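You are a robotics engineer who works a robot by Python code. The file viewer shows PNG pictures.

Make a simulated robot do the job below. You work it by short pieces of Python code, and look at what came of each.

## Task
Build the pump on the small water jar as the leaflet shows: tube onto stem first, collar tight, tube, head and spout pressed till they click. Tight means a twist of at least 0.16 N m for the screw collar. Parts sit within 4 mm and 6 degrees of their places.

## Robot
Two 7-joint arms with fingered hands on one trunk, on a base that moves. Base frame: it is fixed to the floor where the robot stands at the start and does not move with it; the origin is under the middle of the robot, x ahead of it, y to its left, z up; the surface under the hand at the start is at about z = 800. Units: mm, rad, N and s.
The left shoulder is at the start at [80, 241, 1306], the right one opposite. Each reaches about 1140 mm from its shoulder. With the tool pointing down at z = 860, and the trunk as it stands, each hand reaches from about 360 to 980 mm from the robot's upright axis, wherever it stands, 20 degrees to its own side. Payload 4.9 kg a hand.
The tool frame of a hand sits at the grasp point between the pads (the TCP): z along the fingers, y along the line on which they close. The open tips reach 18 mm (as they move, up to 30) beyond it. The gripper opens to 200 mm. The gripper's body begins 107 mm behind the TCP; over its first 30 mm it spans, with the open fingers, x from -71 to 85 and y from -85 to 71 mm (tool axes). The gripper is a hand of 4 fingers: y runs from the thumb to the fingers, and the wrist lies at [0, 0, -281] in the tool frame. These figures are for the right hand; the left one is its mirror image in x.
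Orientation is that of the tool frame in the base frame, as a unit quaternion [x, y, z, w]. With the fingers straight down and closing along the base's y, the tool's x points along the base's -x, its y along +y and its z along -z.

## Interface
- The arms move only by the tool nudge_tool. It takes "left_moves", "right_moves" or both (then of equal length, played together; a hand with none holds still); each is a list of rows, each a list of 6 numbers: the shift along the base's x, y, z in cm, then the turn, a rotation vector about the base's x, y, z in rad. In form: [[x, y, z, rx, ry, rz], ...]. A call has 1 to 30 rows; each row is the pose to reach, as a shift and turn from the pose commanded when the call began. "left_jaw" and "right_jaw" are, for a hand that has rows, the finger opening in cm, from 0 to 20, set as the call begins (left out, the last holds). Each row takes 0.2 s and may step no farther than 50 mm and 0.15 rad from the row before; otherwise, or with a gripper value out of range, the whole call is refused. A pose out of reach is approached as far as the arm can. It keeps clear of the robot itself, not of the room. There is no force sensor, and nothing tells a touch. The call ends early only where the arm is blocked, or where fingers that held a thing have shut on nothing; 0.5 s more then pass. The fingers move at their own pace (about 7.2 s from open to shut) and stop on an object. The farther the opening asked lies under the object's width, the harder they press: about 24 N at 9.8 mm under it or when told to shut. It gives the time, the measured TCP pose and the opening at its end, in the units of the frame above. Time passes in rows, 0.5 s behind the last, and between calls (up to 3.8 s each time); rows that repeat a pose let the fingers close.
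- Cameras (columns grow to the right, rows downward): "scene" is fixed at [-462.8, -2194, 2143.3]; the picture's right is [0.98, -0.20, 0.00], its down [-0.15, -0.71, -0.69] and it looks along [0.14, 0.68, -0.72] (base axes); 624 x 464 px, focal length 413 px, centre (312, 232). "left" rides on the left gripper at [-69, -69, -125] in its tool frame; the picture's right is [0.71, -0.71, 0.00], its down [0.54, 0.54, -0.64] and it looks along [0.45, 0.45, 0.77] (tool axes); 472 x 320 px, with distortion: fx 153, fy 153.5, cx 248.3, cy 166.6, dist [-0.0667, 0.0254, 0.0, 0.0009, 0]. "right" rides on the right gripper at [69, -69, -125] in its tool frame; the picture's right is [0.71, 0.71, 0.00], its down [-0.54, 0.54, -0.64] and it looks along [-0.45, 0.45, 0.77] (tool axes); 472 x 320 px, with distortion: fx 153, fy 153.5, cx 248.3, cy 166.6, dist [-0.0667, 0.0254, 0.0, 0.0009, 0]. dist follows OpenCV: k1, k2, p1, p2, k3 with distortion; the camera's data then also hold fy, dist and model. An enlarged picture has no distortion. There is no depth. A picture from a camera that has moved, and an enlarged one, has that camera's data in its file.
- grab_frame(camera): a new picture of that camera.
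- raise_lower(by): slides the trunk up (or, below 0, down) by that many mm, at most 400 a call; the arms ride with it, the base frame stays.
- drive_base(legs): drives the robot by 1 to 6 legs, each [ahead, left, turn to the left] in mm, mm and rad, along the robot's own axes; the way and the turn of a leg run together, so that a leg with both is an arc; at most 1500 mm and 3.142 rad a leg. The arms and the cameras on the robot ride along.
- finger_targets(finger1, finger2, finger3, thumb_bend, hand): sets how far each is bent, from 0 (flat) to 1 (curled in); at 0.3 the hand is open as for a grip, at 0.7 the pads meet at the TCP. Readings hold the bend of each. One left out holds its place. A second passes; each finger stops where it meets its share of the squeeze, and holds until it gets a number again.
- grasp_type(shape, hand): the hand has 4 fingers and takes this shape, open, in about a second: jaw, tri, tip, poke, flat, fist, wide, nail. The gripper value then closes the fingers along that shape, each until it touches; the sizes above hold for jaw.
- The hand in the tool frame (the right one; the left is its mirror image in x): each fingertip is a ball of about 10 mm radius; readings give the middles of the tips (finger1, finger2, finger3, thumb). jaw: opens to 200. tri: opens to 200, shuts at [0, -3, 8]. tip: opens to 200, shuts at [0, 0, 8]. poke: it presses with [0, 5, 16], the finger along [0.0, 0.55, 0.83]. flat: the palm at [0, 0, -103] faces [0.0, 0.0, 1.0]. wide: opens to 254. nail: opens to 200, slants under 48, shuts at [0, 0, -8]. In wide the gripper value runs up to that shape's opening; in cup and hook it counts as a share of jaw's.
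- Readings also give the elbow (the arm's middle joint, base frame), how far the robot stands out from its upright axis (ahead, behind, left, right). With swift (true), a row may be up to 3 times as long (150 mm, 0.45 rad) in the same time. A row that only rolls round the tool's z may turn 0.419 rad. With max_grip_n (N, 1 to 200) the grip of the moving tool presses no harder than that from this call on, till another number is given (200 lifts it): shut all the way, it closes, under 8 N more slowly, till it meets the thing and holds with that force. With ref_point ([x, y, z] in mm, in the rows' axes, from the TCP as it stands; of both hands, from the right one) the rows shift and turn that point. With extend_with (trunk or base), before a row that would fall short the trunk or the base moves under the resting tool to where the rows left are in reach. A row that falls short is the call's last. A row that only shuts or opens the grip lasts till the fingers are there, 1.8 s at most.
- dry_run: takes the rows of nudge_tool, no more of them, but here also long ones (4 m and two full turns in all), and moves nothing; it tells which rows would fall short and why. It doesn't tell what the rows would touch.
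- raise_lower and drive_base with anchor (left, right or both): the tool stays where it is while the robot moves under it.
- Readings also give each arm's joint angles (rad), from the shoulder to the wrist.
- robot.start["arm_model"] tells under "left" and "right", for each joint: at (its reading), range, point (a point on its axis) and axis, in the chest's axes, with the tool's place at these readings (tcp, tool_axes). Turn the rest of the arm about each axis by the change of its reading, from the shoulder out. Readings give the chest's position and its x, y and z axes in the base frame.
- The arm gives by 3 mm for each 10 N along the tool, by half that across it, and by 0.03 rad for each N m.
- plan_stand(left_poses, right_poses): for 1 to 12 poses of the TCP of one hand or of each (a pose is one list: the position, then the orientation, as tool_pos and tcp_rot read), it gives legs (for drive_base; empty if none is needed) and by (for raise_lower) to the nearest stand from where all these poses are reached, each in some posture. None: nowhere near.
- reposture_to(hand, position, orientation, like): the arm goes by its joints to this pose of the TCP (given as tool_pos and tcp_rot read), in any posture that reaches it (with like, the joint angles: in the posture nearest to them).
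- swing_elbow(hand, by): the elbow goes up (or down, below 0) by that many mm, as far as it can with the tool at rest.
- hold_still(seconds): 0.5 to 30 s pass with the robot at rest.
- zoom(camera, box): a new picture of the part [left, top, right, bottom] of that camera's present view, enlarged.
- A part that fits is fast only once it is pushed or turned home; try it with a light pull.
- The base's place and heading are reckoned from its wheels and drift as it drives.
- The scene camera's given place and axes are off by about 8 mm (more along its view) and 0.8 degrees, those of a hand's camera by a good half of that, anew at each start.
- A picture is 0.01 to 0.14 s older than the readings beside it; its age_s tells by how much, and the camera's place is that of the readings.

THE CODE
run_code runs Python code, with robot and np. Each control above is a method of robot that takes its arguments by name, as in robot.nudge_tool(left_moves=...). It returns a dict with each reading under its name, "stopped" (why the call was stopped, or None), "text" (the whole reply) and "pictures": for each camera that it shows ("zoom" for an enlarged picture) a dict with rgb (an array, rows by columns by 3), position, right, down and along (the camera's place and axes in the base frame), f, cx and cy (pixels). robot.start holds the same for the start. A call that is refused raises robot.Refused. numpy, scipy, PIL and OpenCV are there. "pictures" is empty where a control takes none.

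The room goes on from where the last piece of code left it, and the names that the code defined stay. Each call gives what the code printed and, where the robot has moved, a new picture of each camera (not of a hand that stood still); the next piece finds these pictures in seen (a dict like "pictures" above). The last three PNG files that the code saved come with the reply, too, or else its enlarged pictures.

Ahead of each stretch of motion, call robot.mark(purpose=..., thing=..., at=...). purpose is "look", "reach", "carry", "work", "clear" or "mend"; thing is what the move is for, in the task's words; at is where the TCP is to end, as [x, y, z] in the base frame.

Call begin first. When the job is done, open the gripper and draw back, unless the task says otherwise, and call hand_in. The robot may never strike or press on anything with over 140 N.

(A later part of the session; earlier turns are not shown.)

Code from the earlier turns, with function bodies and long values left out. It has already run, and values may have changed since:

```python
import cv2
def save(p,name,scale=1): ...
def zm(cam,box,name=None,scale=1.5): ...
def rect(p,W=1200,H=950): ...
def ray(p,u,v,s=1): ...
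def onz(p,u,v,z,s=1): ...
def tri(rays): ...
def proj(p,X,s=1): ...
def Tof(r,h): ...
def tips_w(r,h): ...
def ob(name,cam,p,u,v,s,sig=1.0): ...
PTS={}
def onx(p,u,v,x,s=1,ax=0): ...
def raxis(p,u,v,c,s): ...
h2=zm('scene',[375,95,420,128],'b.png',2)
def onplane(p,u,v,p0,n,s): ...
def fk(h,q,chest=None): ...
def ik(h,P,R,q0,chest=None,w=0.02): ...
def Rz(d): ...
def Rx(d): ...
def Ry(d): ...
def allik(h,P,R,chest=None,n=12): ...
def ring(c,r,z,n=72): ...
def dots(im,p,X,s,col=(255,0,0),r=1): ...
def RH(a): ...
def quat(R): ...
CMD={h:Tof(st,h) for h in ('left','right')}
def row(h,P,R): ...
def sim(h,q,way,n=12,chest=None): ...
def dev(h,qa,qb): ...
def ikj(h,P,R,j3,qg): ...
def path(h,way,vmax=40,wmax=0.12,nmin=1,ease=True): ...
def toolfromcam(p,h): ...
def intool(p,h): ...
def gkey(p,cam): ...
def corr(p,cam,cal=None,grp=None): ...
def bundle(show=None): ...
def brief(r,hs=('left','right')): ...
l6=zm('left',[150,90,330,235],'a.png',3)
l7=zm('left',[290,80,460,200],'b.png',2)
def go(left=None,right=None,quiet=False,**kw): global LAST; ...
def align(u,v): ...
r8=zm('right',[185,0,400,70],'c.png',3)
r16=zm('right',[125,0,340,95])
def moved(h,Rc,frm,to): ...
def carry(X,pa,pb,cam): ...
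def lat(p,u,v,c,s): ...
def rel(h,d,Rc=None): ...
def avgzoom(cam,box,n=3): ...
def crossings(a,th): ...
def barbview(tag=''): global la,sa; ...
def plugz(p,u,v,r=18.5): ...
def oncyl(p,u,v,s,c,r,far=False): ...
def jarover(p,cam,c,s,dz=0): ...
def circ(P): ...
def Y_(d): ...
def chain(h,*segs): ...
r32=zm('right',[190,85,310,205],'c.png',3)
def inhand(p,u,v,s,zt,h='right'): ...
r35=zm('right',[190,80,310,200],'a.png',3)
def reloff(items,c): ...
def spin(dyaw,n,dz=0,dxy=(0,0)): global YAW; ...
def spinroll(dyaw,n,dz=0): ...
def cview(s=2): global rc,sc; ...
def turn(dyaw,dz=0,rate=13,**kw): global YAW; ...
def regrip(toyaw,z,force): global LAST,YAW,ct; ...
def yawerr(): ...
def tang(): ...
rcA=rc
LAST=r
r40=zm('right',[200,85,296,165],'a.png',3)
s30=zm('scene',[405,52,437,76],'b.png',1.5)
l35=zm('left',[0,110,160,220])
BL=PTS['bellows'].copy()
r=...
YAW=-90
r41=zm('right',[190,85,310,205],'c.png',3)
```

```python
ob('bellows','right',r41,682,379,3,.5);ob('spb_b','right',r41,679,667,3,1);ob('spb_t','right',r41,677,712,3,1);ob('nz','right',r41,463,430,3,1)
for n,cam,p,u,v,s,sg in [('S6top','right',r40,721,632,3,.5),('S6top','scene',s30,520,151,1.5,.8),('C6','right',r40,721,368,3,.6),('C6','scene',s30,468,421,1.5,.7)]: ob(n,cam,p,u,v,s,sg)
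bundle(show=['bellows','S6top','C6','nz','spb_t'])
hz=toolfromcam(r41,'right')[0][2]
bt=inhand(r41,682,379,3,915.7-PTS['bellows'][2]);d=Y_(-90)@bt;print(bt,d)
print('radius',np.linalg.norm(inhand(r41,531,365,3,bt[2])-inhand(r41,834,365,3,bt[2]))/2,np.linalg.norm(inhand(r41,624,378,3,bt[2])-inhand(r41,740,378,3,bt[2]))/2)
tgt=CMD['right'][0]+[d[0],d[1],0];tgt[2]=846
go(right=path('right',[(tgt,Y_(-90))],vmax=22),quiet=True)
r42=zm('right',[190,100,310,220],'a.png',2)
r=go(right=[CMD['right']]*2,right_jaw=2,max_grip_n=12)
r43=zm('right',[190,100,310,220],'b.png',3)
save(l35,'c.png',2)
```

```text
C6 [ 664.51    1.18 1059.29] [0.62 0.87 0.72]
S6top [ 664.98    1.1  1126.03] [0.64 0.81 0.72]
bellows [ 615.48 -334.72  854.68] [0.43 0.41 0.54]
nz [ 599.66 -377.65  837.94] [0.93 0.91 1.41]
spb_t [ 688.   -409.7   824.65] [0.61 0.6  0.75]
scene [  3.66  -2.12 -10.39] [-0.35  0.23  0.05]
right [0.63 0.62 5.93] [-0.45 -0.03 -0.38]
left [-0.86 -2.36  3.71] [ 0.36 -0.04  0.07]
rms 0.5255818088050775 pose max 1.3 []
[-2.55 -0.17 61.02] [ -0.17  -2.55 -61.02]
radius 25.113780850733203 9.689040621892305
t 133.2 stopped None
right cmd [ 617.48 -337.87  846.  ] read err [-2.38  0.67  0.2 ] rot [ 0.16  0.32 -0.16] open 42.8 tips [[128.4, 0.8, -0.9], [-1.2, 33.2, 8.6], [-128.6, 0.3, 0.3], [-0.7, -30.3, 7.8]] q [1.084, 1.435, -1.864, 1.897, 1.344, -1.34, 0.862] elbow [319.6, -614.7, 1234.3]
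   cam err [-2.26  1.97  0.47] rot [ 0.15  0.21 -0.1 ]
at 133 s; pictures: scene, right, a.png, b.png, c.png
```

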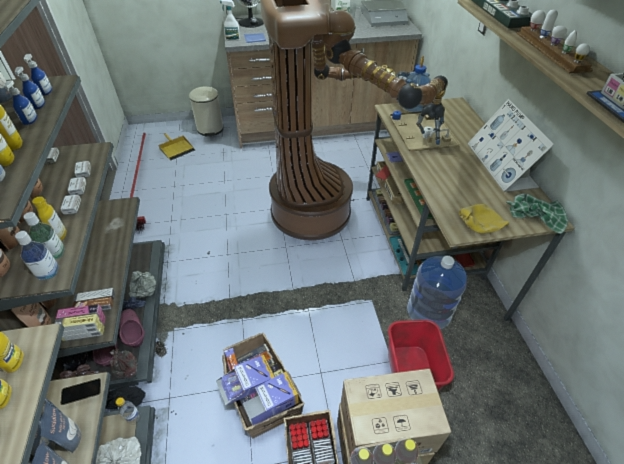

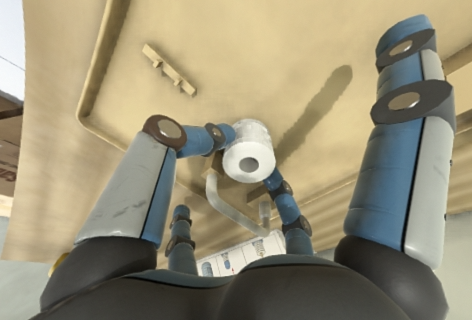

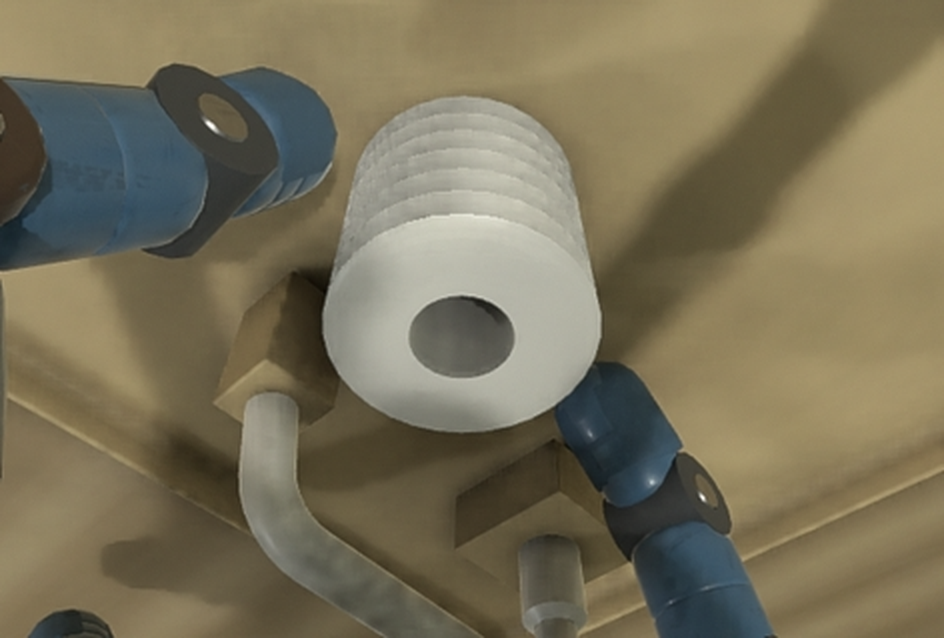

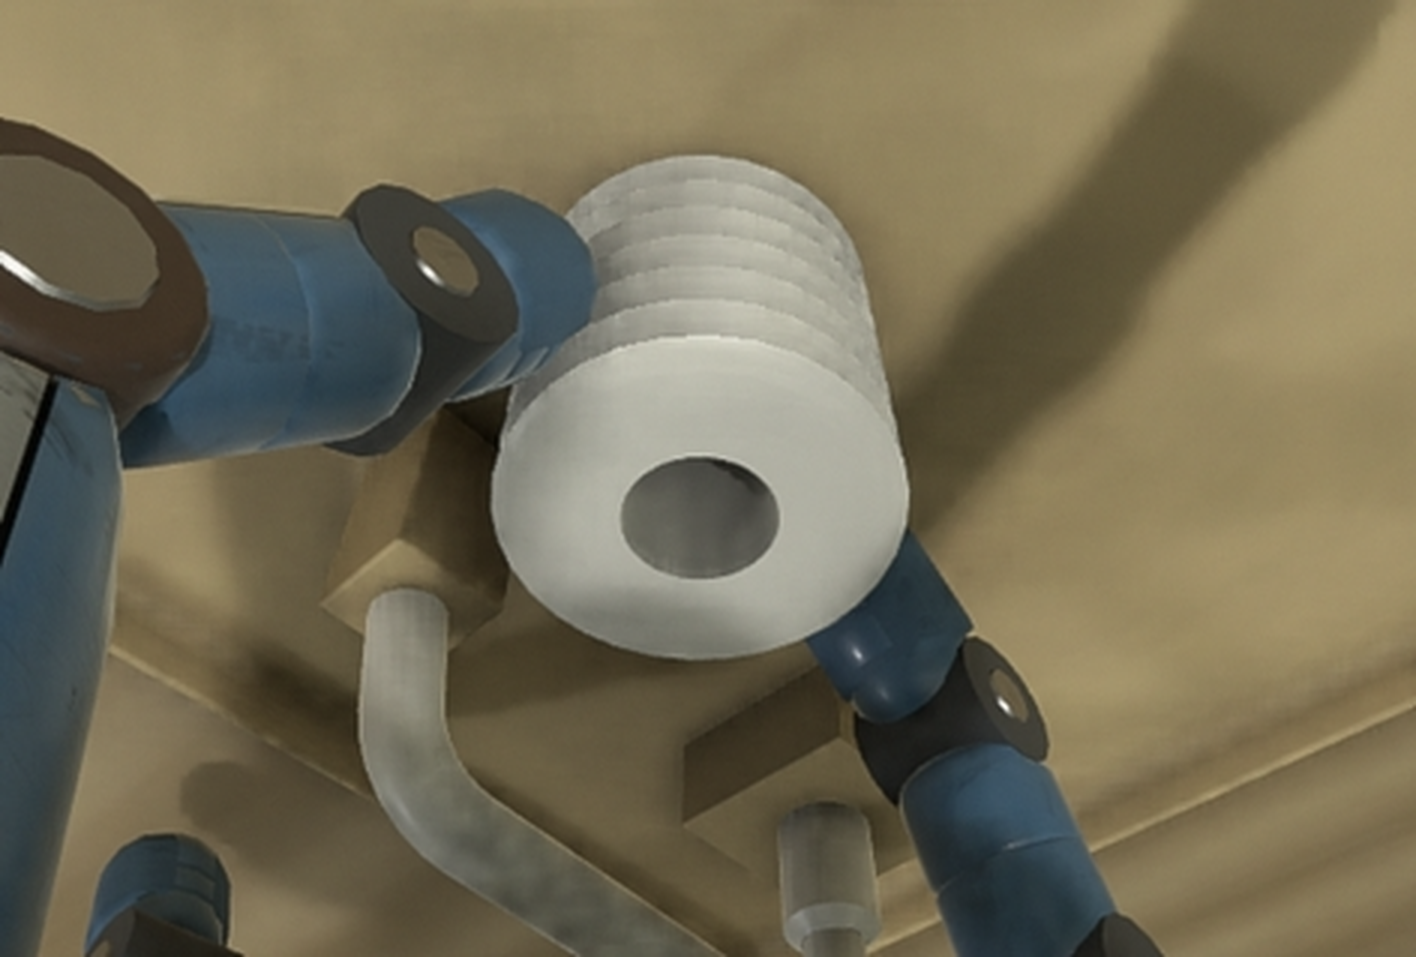

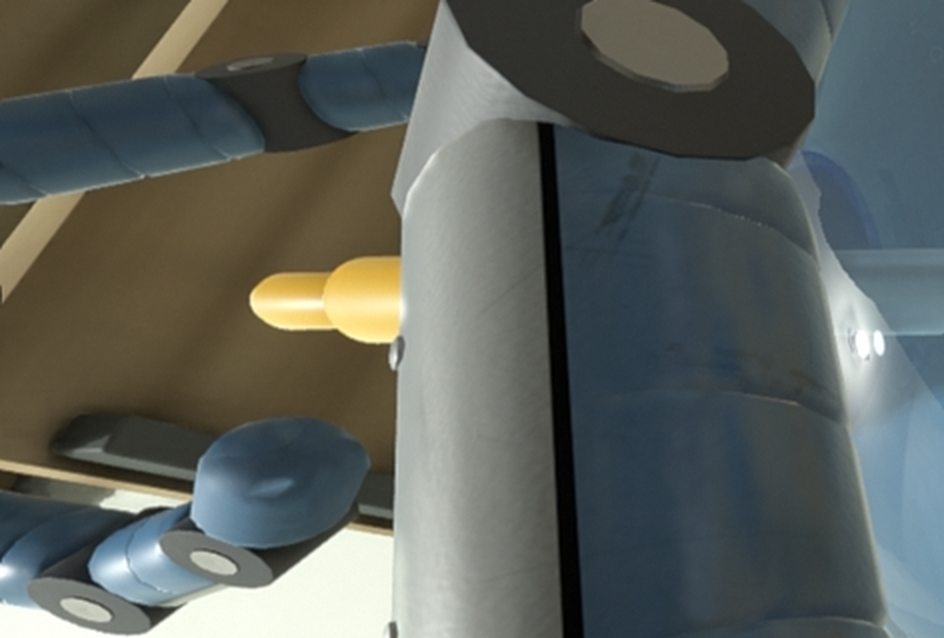

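```python
S6=PTS['S6top'].copy()
bt=inhand(r43,700,520,3,-8.3);print(bt)
YB=-75
hov=np.r_[S6[:2],1177]+[2.2,-0.5,0]-np.r_[(Y_(YB)@bt)[:2],0]
robot.mark(purpose='carry',thing='bellows',at=[666,1,1100])
r=go(right=path('right',[([617.5,-336,935],Y_(-90)),([625,-290,1060],Y_(-87)),([645,-180,1180],Y_(-82)),(hov+[0,0,8],Y_(YB)),(hov,Y_(YB))],vmax=34))
r44=zm('right',[190,80,310,200],'a.png',3)
s31=zm('scene',[405,48,437,72],'b.png',2)
l36=zm('left',[0,110,160,220],'c.png',2)
```

```text
[ 0.26  1.41 -8.3 ]
t 138.2 stopped None
right cmd [ 665.88   -0.01 1177.  ] read err [-3.68  1.31 -1.  ] rot [-0.04  0.32 -0.21] open 43.1 tips [[115.3, -0.2, 6.3], [0.3, 33.2, 8.0], [-115.7, 0.0, 6.3], [-0.7, -30.3, 7.8]] q [0.414, 1.824, -1.478, 1.646, 1.831, -1.642, 0.995] elbow [492.3, -377.1, 1420.7]
   cam err [-2.73  1.46  0.99] rot [ 0.02  0.26 -0.21]
at 138 s; pictures: scene, right, a.png, b.png, c.png
```

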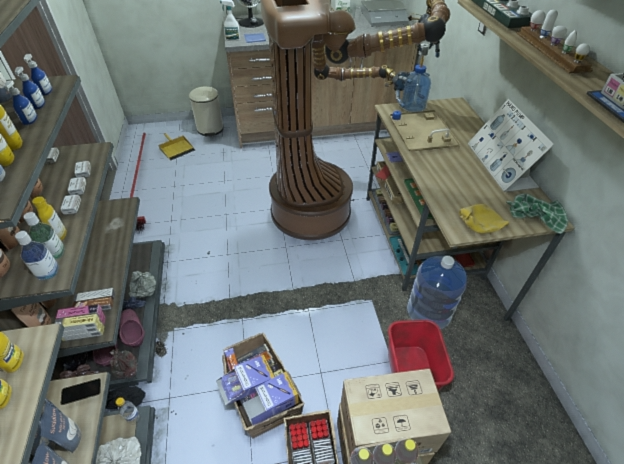

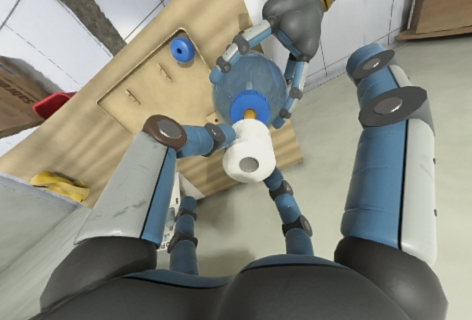

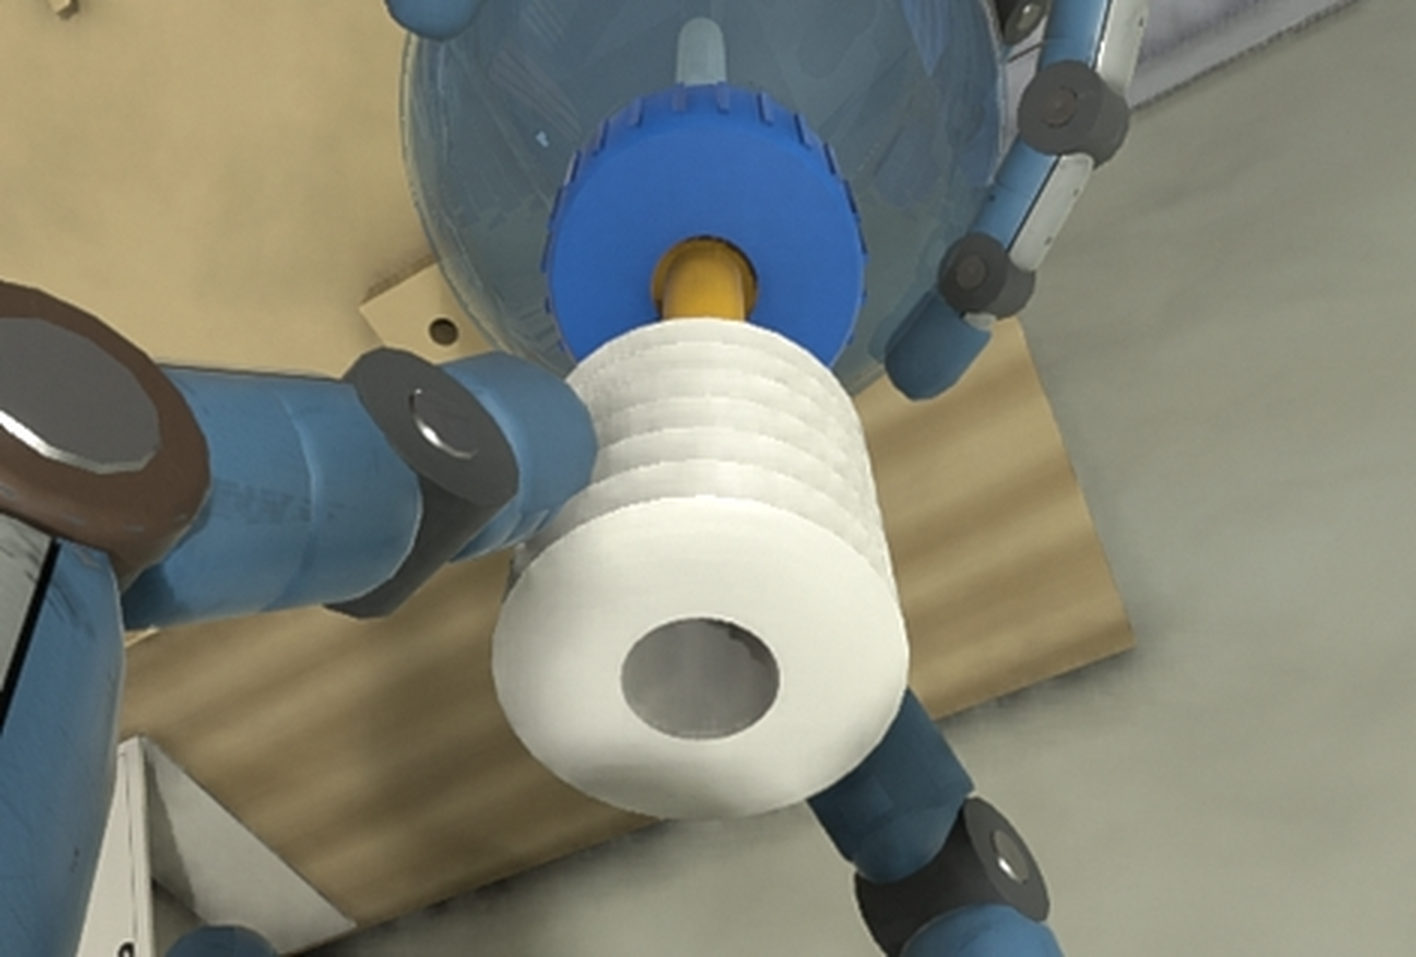

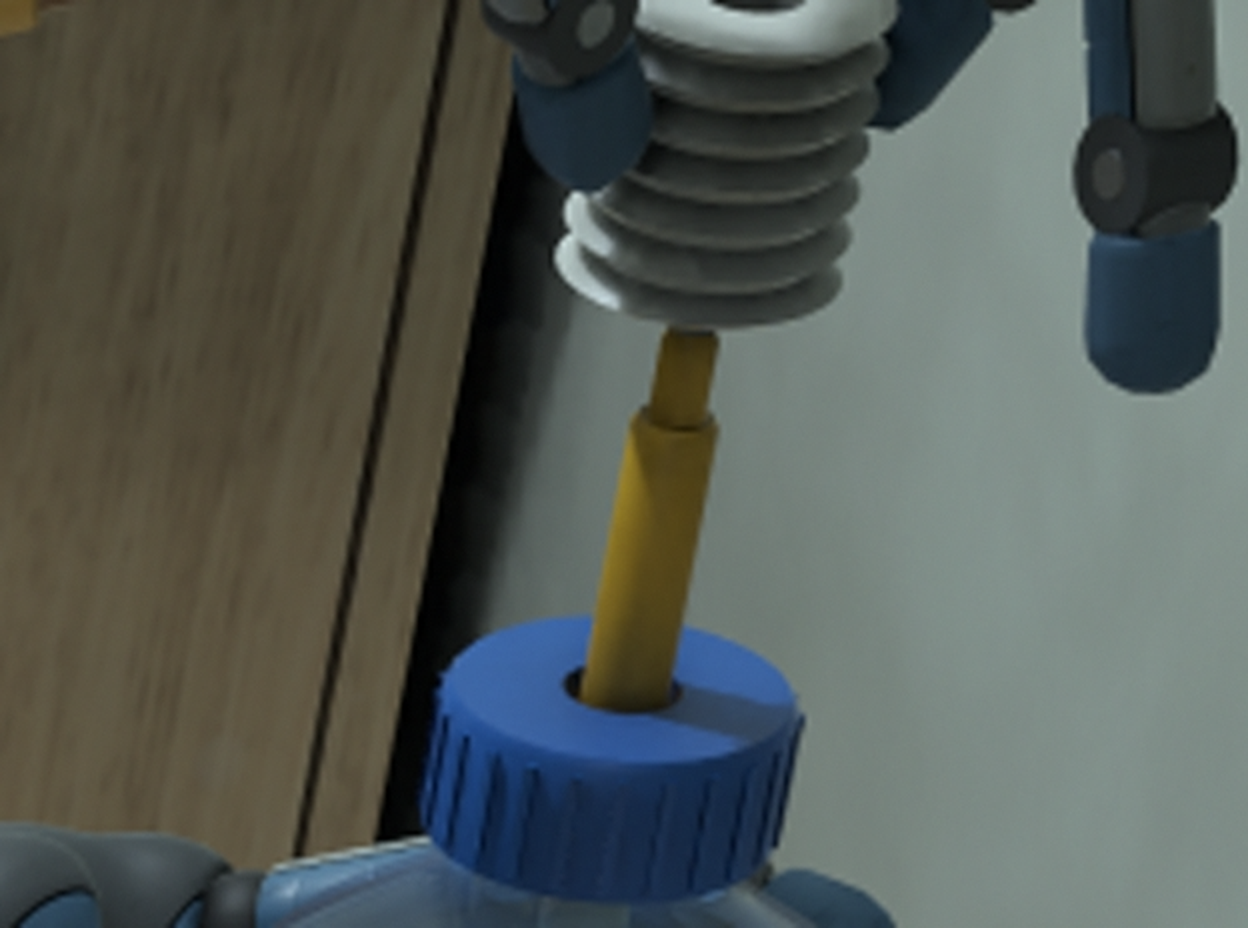

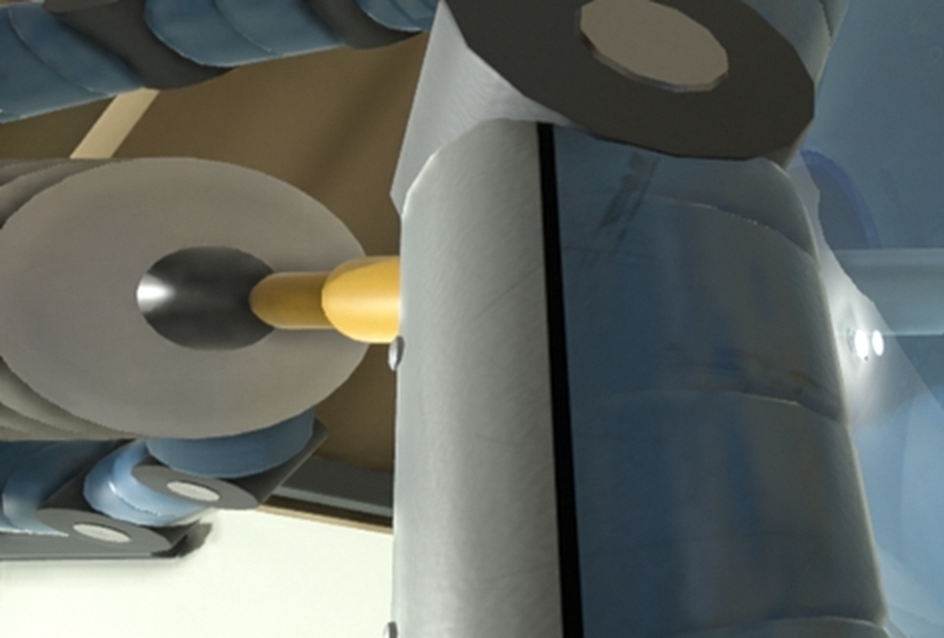

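```python
o=reloff([(l36,'left',2,(212,298),(285,301)),(s31,'scene',2,(698.5,270),(693,334)),(r44,'right',3,(705,450),(704,289))],S6)
d=np.r_[-o,0]
r=go(right=[rel('right',d*min(1,(i+1)/2)+[0,0,-z]) for i,z in enumerate((3,8,14,20,25,30,36))])
assert LAST['right_tool_pos'][2]-CMD['right'][0][2]<3
r=go(right=[rel('right',[0,0,-z]) for z in (6,16,26,34,39,41.5)])
r45=zm('right',[190,90,310,215],'a.png',2)
s32=zm('scene',[405,52,437,76],'b.png',1.5)
```

```text
lateral [ 0.64 -1.25 -0.22] -> offset [-1.18  0.42] resid [-0.44  0.01  0.44]
t 140.1 stopped None
right cmd [ 667.06   -0.43 1141.  ] read err [-3.46  2.13 -0.3 ] rot [-0.04  0.32 -0.3 ] open 43.1 tips [[115.3, -0.2, 6.3], [0.3, 33.2, 8.0], [-115.7, 0.0, 6.3], [-0.7, -30.3, 7.8]] q [0.417, 1.777, -1.508, 1.669, 1.784, -1.613, 1.005] elbow [497.5, -378.8, 1398.7]
   cam err [-3.62 -0.26  2.21] rot [-0.02  0.21 -0.24]
t 141.8 stopped None
right cmd [ 667.06   -0.43 1099.5 ] read err [-3.76  1.73 -0.2 ] rot [-0.11  0.23 -0.21] open 43.1 tips [[115.3, -0.2, 6.3], [0.5, 31.8, 8.7], [-115.7, 0.0, 6.3], [-0.7, -30.3, 7.8]] q [0.419, 1.735, -1.557, 1.691, 1.735, -1.566, 1.016] elbow [500.3, -384.8, 1379.2]
   cam err [-3.56  0.14  1.6 ] rot [-0.11  0.2  -0.32]
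at 142 s; pictures: scene, right, a.png, b.png
```

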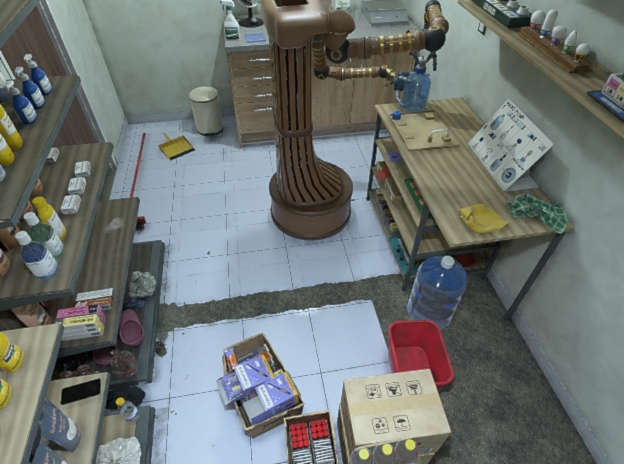

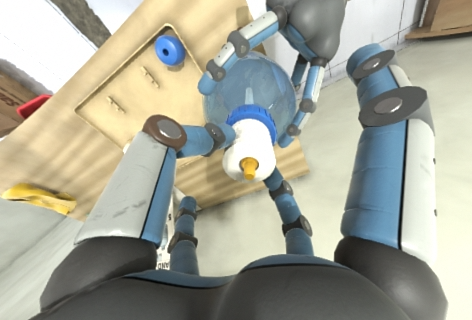

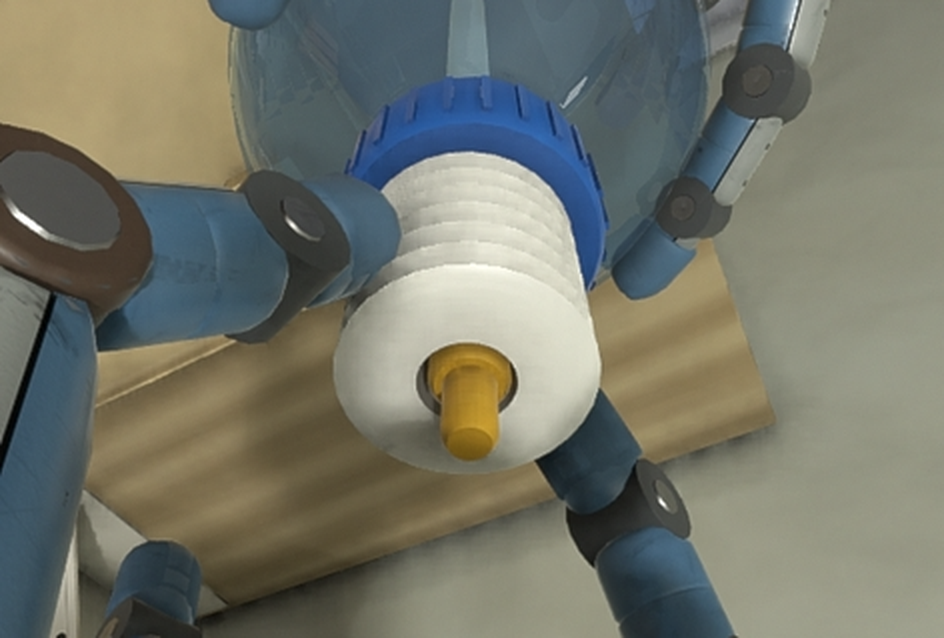

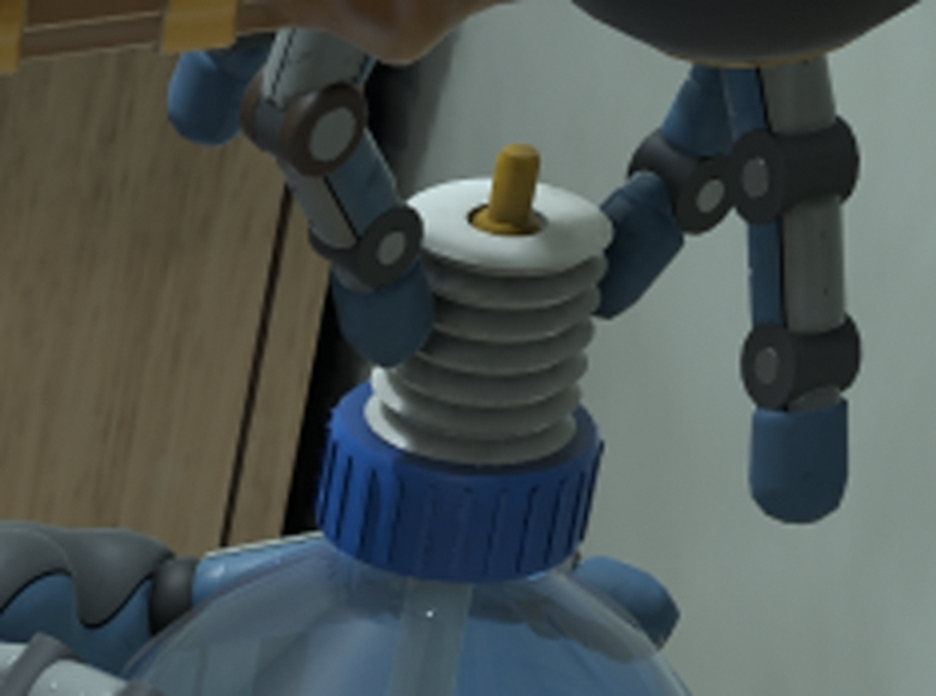

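```python
H=PTS['head'].copy()
L6=corr(l6,'left');o1,d1=ray(L6,100,72,3);_,d2=ray(L6,1300,69,3);n=np.cross(d1,d2)
print('near rim',onplane(corr(r8,'right'),1302,30,o1,n,3),onplane(corr(r16,'right'),975,20,o1,n,3),onplane(corr(r32,'right'),1300,778,o1,n,3),onplane(corr(r35,'right'),1150,505,o1,n,3))
H2=corr(h2,'scene')
print([raxis(H2,u,v,H,2) for u,v in [(471,630),(482,560),(492,530),(517,478),(724,500),(735,550),(728,600),(718,650)]])
L7=corr(l7,'left')
print([raxis(L7,u,v,H,2) for u,v in [(450,310),(500,365),(550,407),(600,420),(680,158),(760,190),(805,208),(835,255)]])
im=cv2.resize(l7['rgb'],None,fx=3,fy=3,interpolation=cv2.INTER_CUBIC)
for r_,z in [(27,806),(27,829),(26,835),(21,844.4),(6.3,844.4)]: dots(im,L7,ring(H,r_,z,120),3)
save(im,'a.png')
```

```text
near rim [ 473.78 -114.14  813.52] [474.58 -97.97 812.83] [ 468.71 -337.95  802.13] [ 473.29 -218.96  801.57]
[(-26.31, 804.0), (-26.35, 821.3), (-25.24, 828.8), (-21.68, 841.9), (23.14, 842.6), (27.35, 831.0), (27.76, 818.9), (27.52, 806.5)]
[(23.24, 792.2), (25.88, 816.3), (26.16, 833.9), (22.2, 843.1), (-26.33, 804.8), (-26.36, 823.9), (-26.37, 833.2), (-21.54, 844.0)]
at 142 s; pictures: a.png
```

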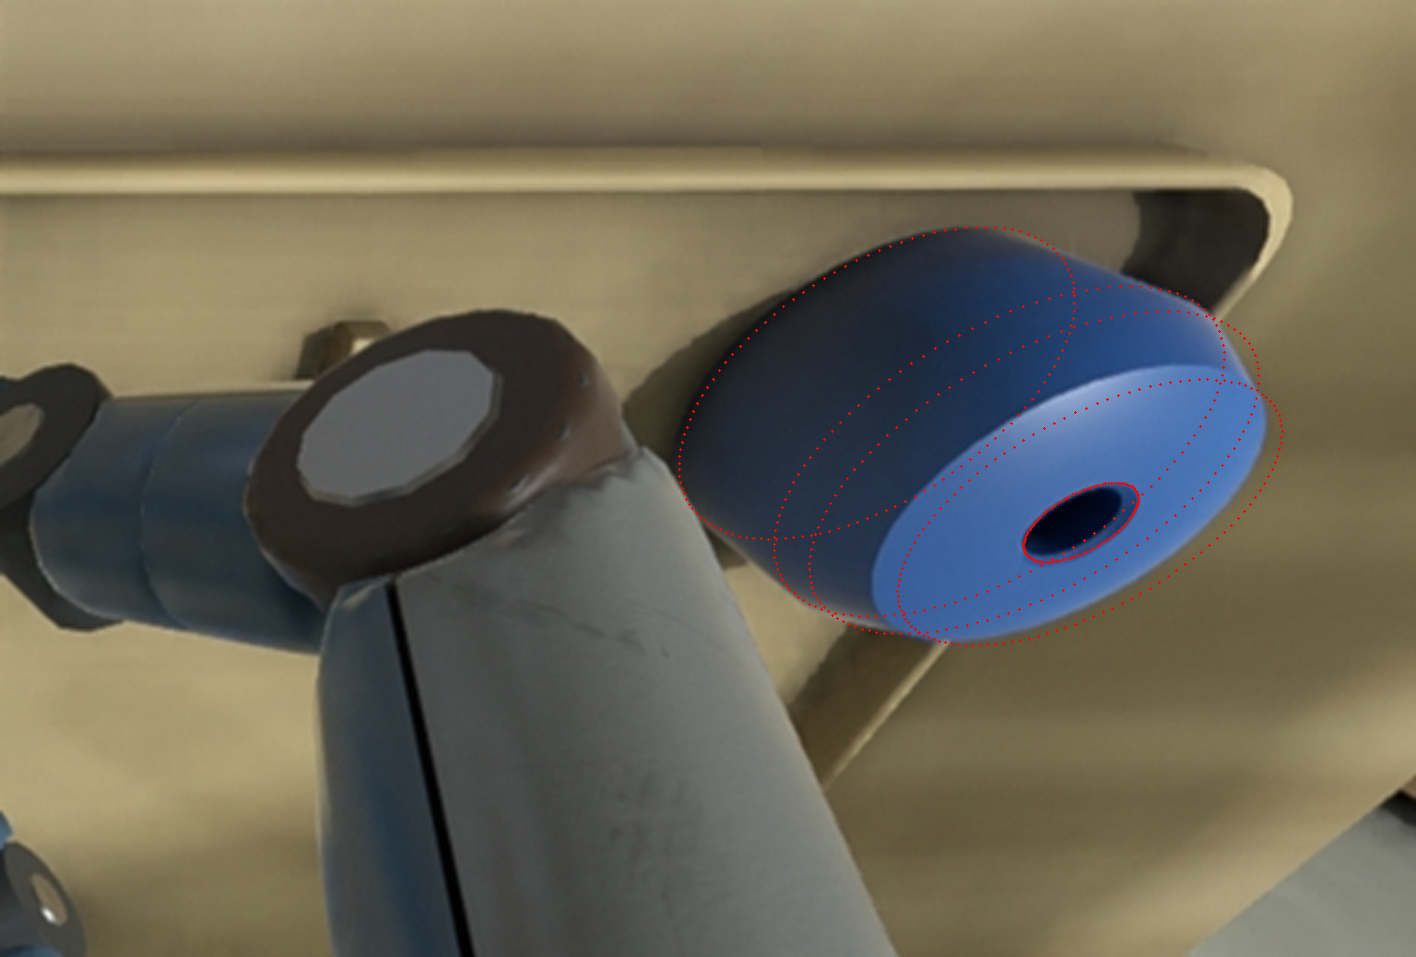

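```python
robot.mark(purpose='clear',thing='bellows',at=[667,0,1168])
r=robot.grasp_type(shape='jaw',hand='right');LAST=r
go(right=path('right',[([667,-0.5,1168],Y_(-78))],vmax=30),right_jaw=7.2,quiet=True)
r46=zm('right',[200,85,296,165],'a.png',3)
s33=zm('scene',[405,52,437,76],'b.png',1.5)
l37=zm('left',[0,110,160,220])
robot.mark(purpose='reach',thing='head',at=[514,-109,837])
r=go(right=path('right',[([560,-85,1140],Y_(-85)),([516,-110,1050],Y_(-90)),(np.r_[H[:2],900]+[2.6,-1.2,0],Y_(-90))],vmax=26))
r47=zm('right',[190,85,310,205],'c.png',3)
print(proj(corr(r47,'right'),H,3))
```

```text
t 150.1 stopped None
right cmd [ 514.5 -109.5  900. ] read err [-2.5  2.1  0.6] rot [-0.08  0.08  0.08] open 72.4 tips [[44.8, -0.3, 7.8], [0.2, 46.0, 8.5], [-45.8, 0.3, 7.4], [0.4, -46.6, 7.5]] q [0.716, 1.553, -1.868, 2.201, 1.377, -1.344, 1.51] elbow [445.0, -503.6, 1283.4]
   cam err [-4.    1.97  1.18] rot [-0.12  0.05  0.01]
[696.8  390.23]
at 150 s; pictures: scene, right, a.png, b.png, c.png
```

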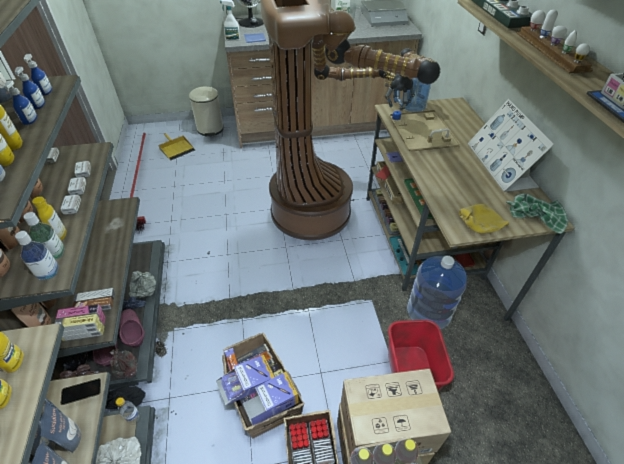

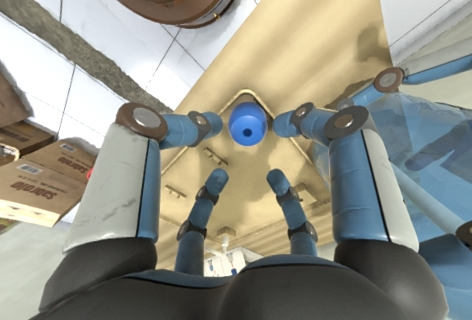

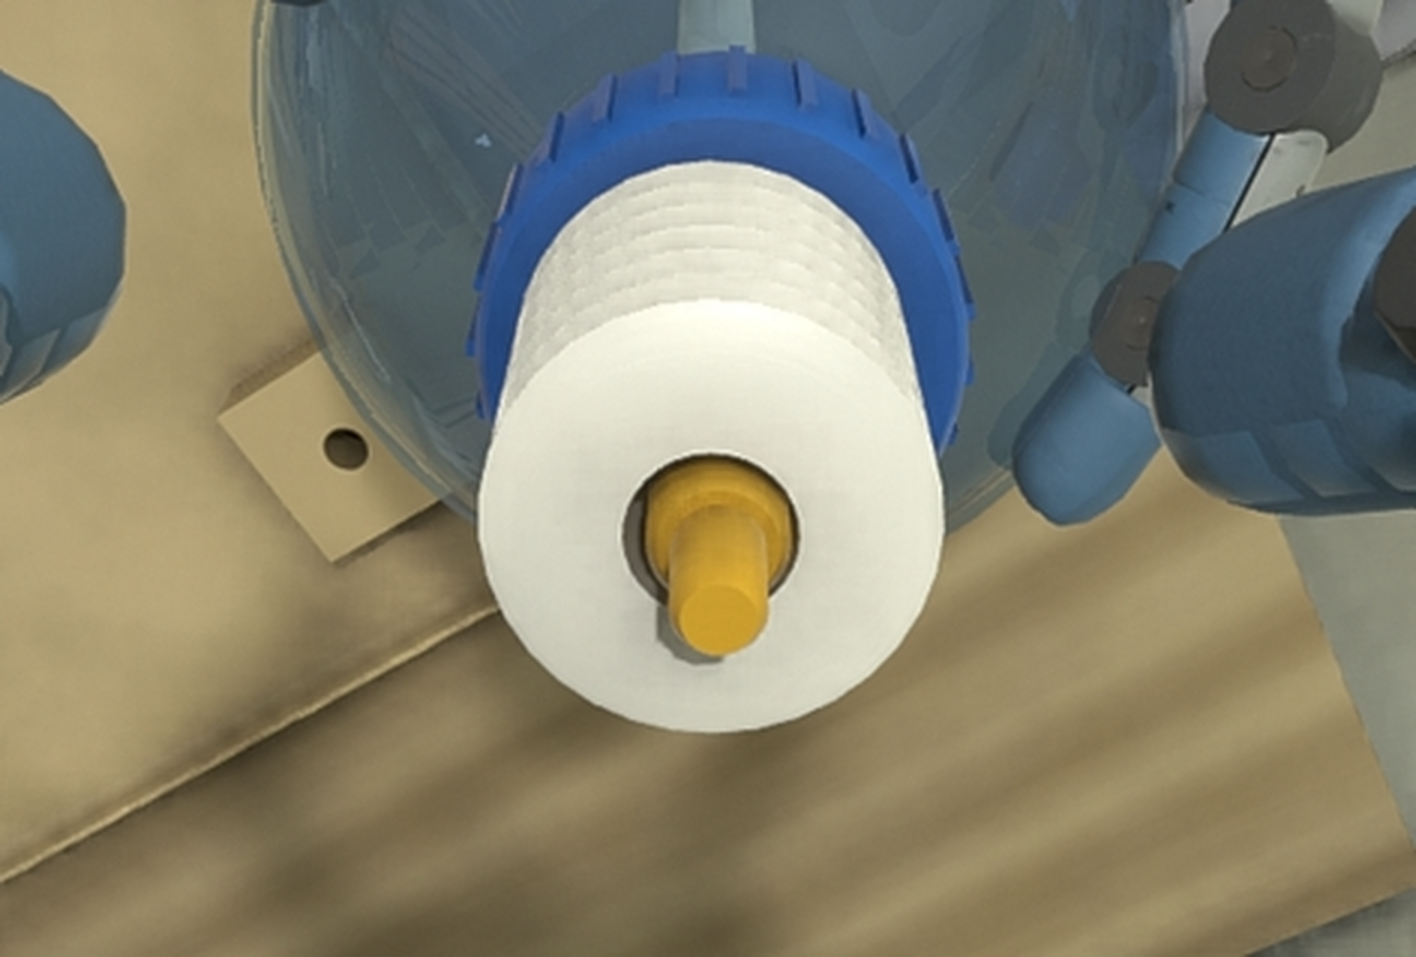

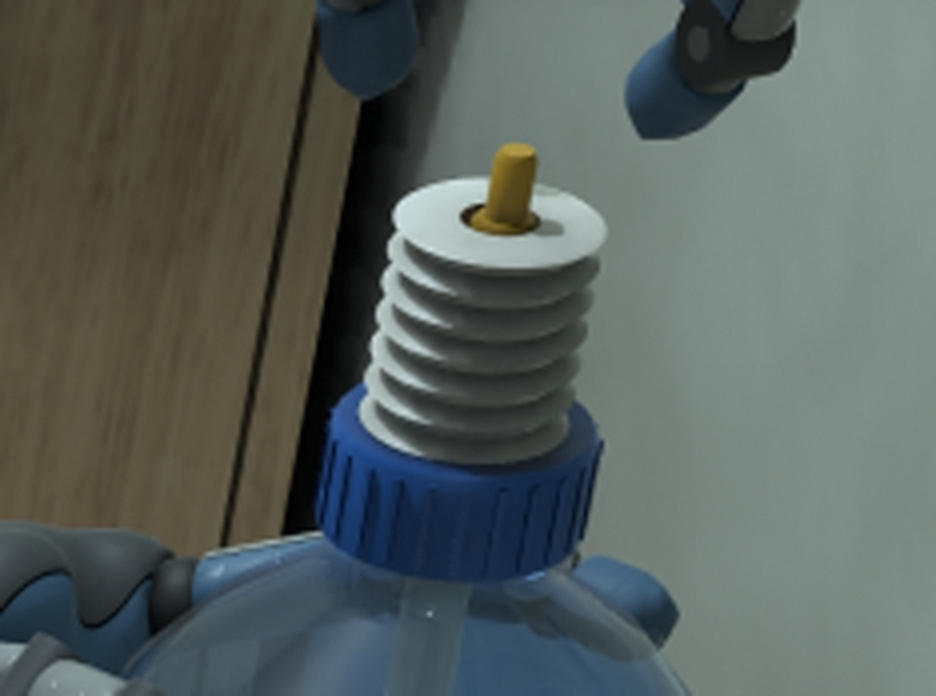

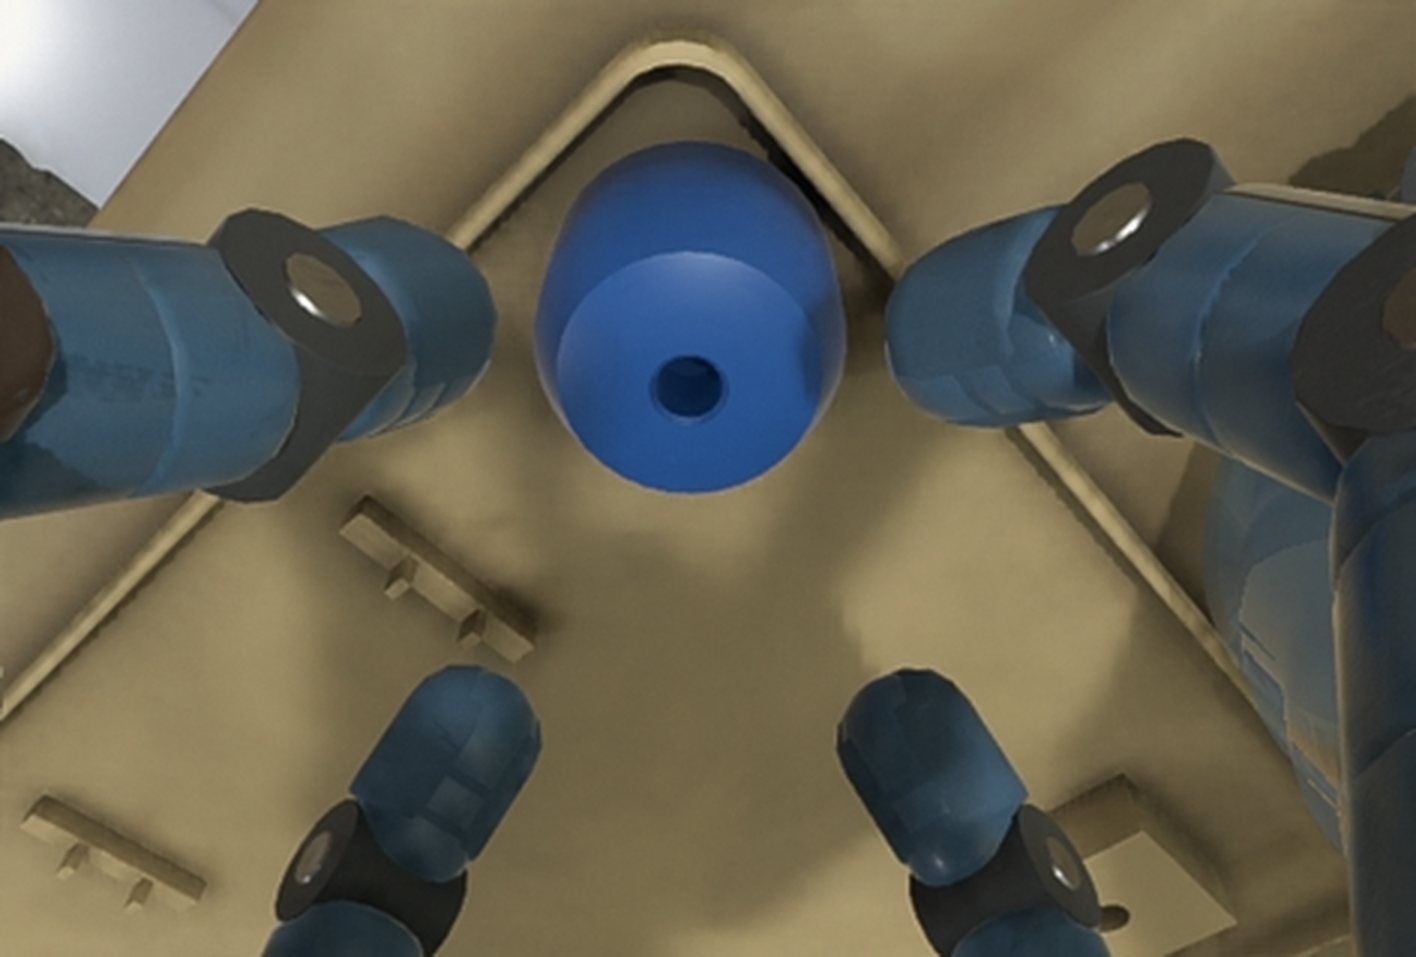

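```python
print(CMD, YAW)
print(inhand(r47,689,389,3,900.8-844.4))
print(brief(LAST))
```

```text
{'left': (array([663.7,   8.7, 912. ]), array([[ 0.65,  0.65,  0.41],
       [ 0.29,  0.29, -0.91],
       [-0.71,  0.71, -0.  ]])), 'right': (array([ 514.5, -109.5,  900. ]), array([[-0.,  1.,  0.],
       [ 1.,  0.,  0.],
       [ 0.,  0., -1.]]))} -90
[-1.25  0.24 56.4 ]
t 150.1 stopped None
left cmd [663.7   8.7 912. ] read err [-1.1  0.1  3. ] rot [0.77 0.77 0.18] open 198.5 tips [[-105.5, -1.0, 8.4], [0.0, 103.8, 9.8], [114.9, 6.3, 3.9], [0.2, -118.9, 0.9]] q [1.365, 0.428, -1.681, 1.794, 1.813, -0.77, -0.538] elbow [155.7, 410.5, 894.5]
   cam err [-1.58  0.12  3.09] rot [0.75 0.75 0.04]
right cmd [ 514.5 -109.5  900. ] read err [-2.5  2.1  0.6] rot [-0.08  0.08  0.08] open 72.4 tips [[44.8, -0.3, 7.8], [0.2, 46.0, 8.5], [-45.8, 0.3, 7.4], [0.4, -46.6, 7.5]] q [0.716, 1.553, -1.868, 2.201, 1.377, -1.344, 1.51] elbow [445.0, -503.6, 1283.4]
   cam err [-4.    1.97  1.18] rot [-0.12  0.05  0.01]
None
at 150 s; pictures: none, as the robot has not moved
```

```python
robot.mark(purpose="reach",thing="head",at=[512,-108.5,837.5])
r=go(right=path('right',[(np.array([514.6,-110.5,837.5]),Y_(-90))],vmax=20))
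r48=zm('right',[150,50,350,250],'a.png',2)
s48=zm('scene',[365,95,425,145],'b.png',2)
```

```text
t 151.8 stopped None
right cmd [ 514.6 -110.5  837.5] read err [-3.   1.5  0. ] rot [-0.08  0.08  0.08] open 72.4 tips [[44.8, -0.3, 7.8], [0.2, 46.0, 8.5], [-45.8, 0.3, 7.4], [0.4, -46.6, 7.5]] q [0.702, 1.471, -1.974, 2.14, 1.258, -1.293, 1.503] elbow [442.8, -497.2, 1244.8]
   cam err [-2.68  1.47  1.78] rot [-0.14  0.07  0.06]
at 152 s; pictures: scene, right, a.png, b.png
```

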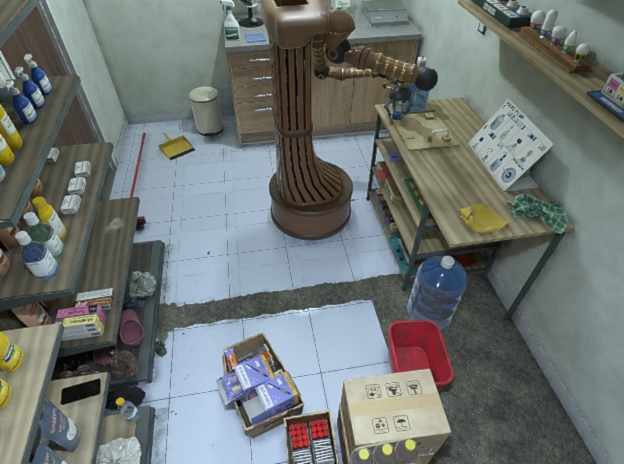

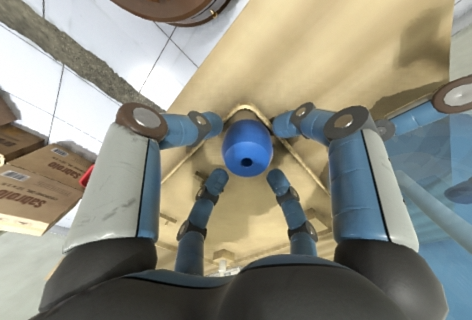

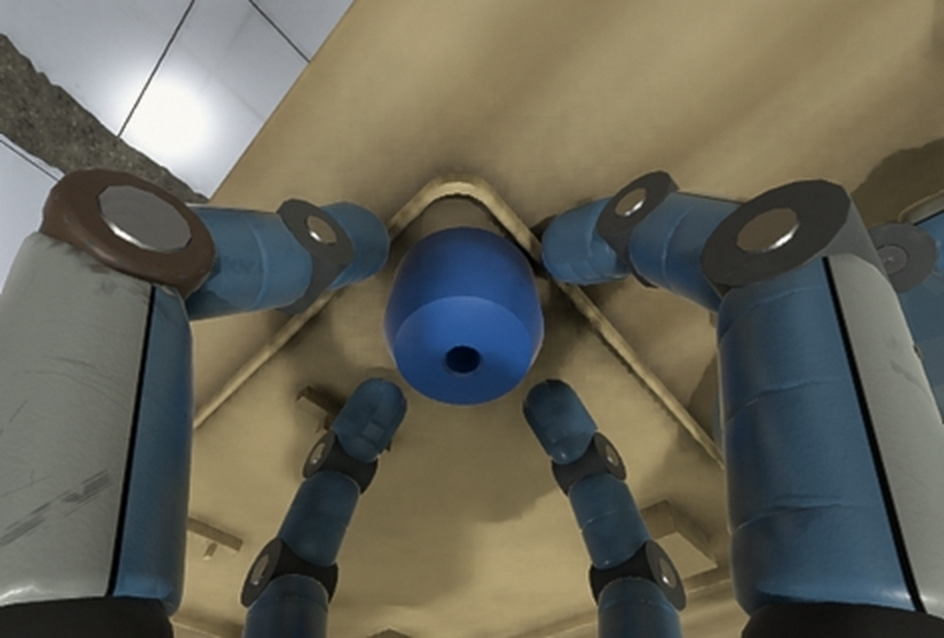

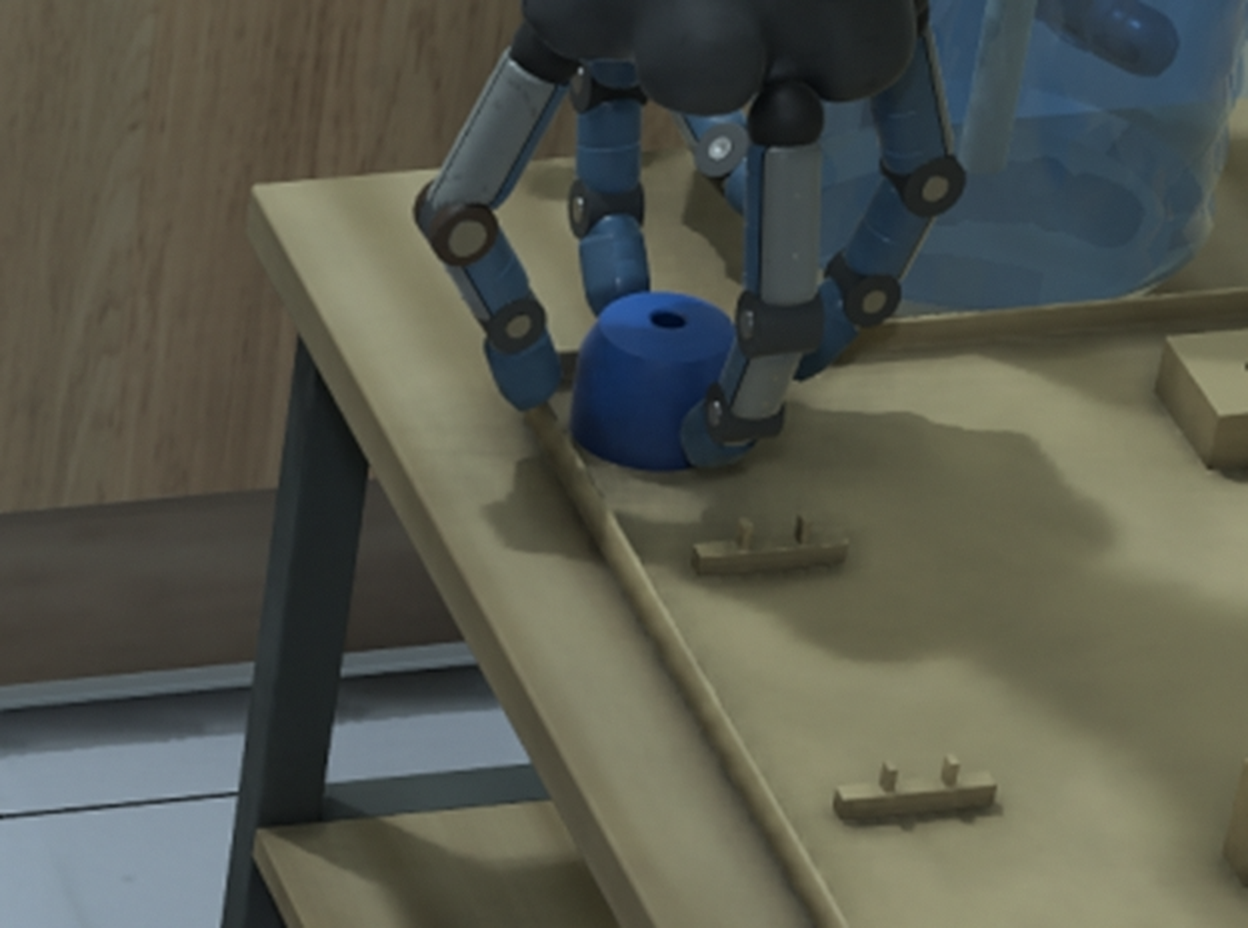

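```python
r=go(right=[CMD['right']],right_jaw=4.0,max_grip_n=22)
r49=zm('right',[200,100,300,200],'a.png',2.5)
s49=zm('scene',[380,100,412,124],'b.png',2)
print(r49['rgb'].shape,s49['rgb'].shape)
```

```text
t 153.1 stopped None
right cmd [ 514.6 -110.5  837.5] read err [-3.   1.3  0.7] rot [-0.08  0.08  0.08] open 47.0 tips [[32.4, -0.2, 6.6], [0.3, 34.0, 8.9], [-31.3, 0.9, 8.0], [0.1, -31.4, 7.2]] q [0.702, 1.473, -1.972, 2.142, 1.26, -1.293, 1.503] elbow [442.8, -497.2, 1244.8]
   cam err [-3.44  0.53  1.67] rot [-0.15  0.1  -0.03]
(319, 472, 3) (464, 624, 3)
at 153 s; pictures: scene, right, a.png, b.png
```

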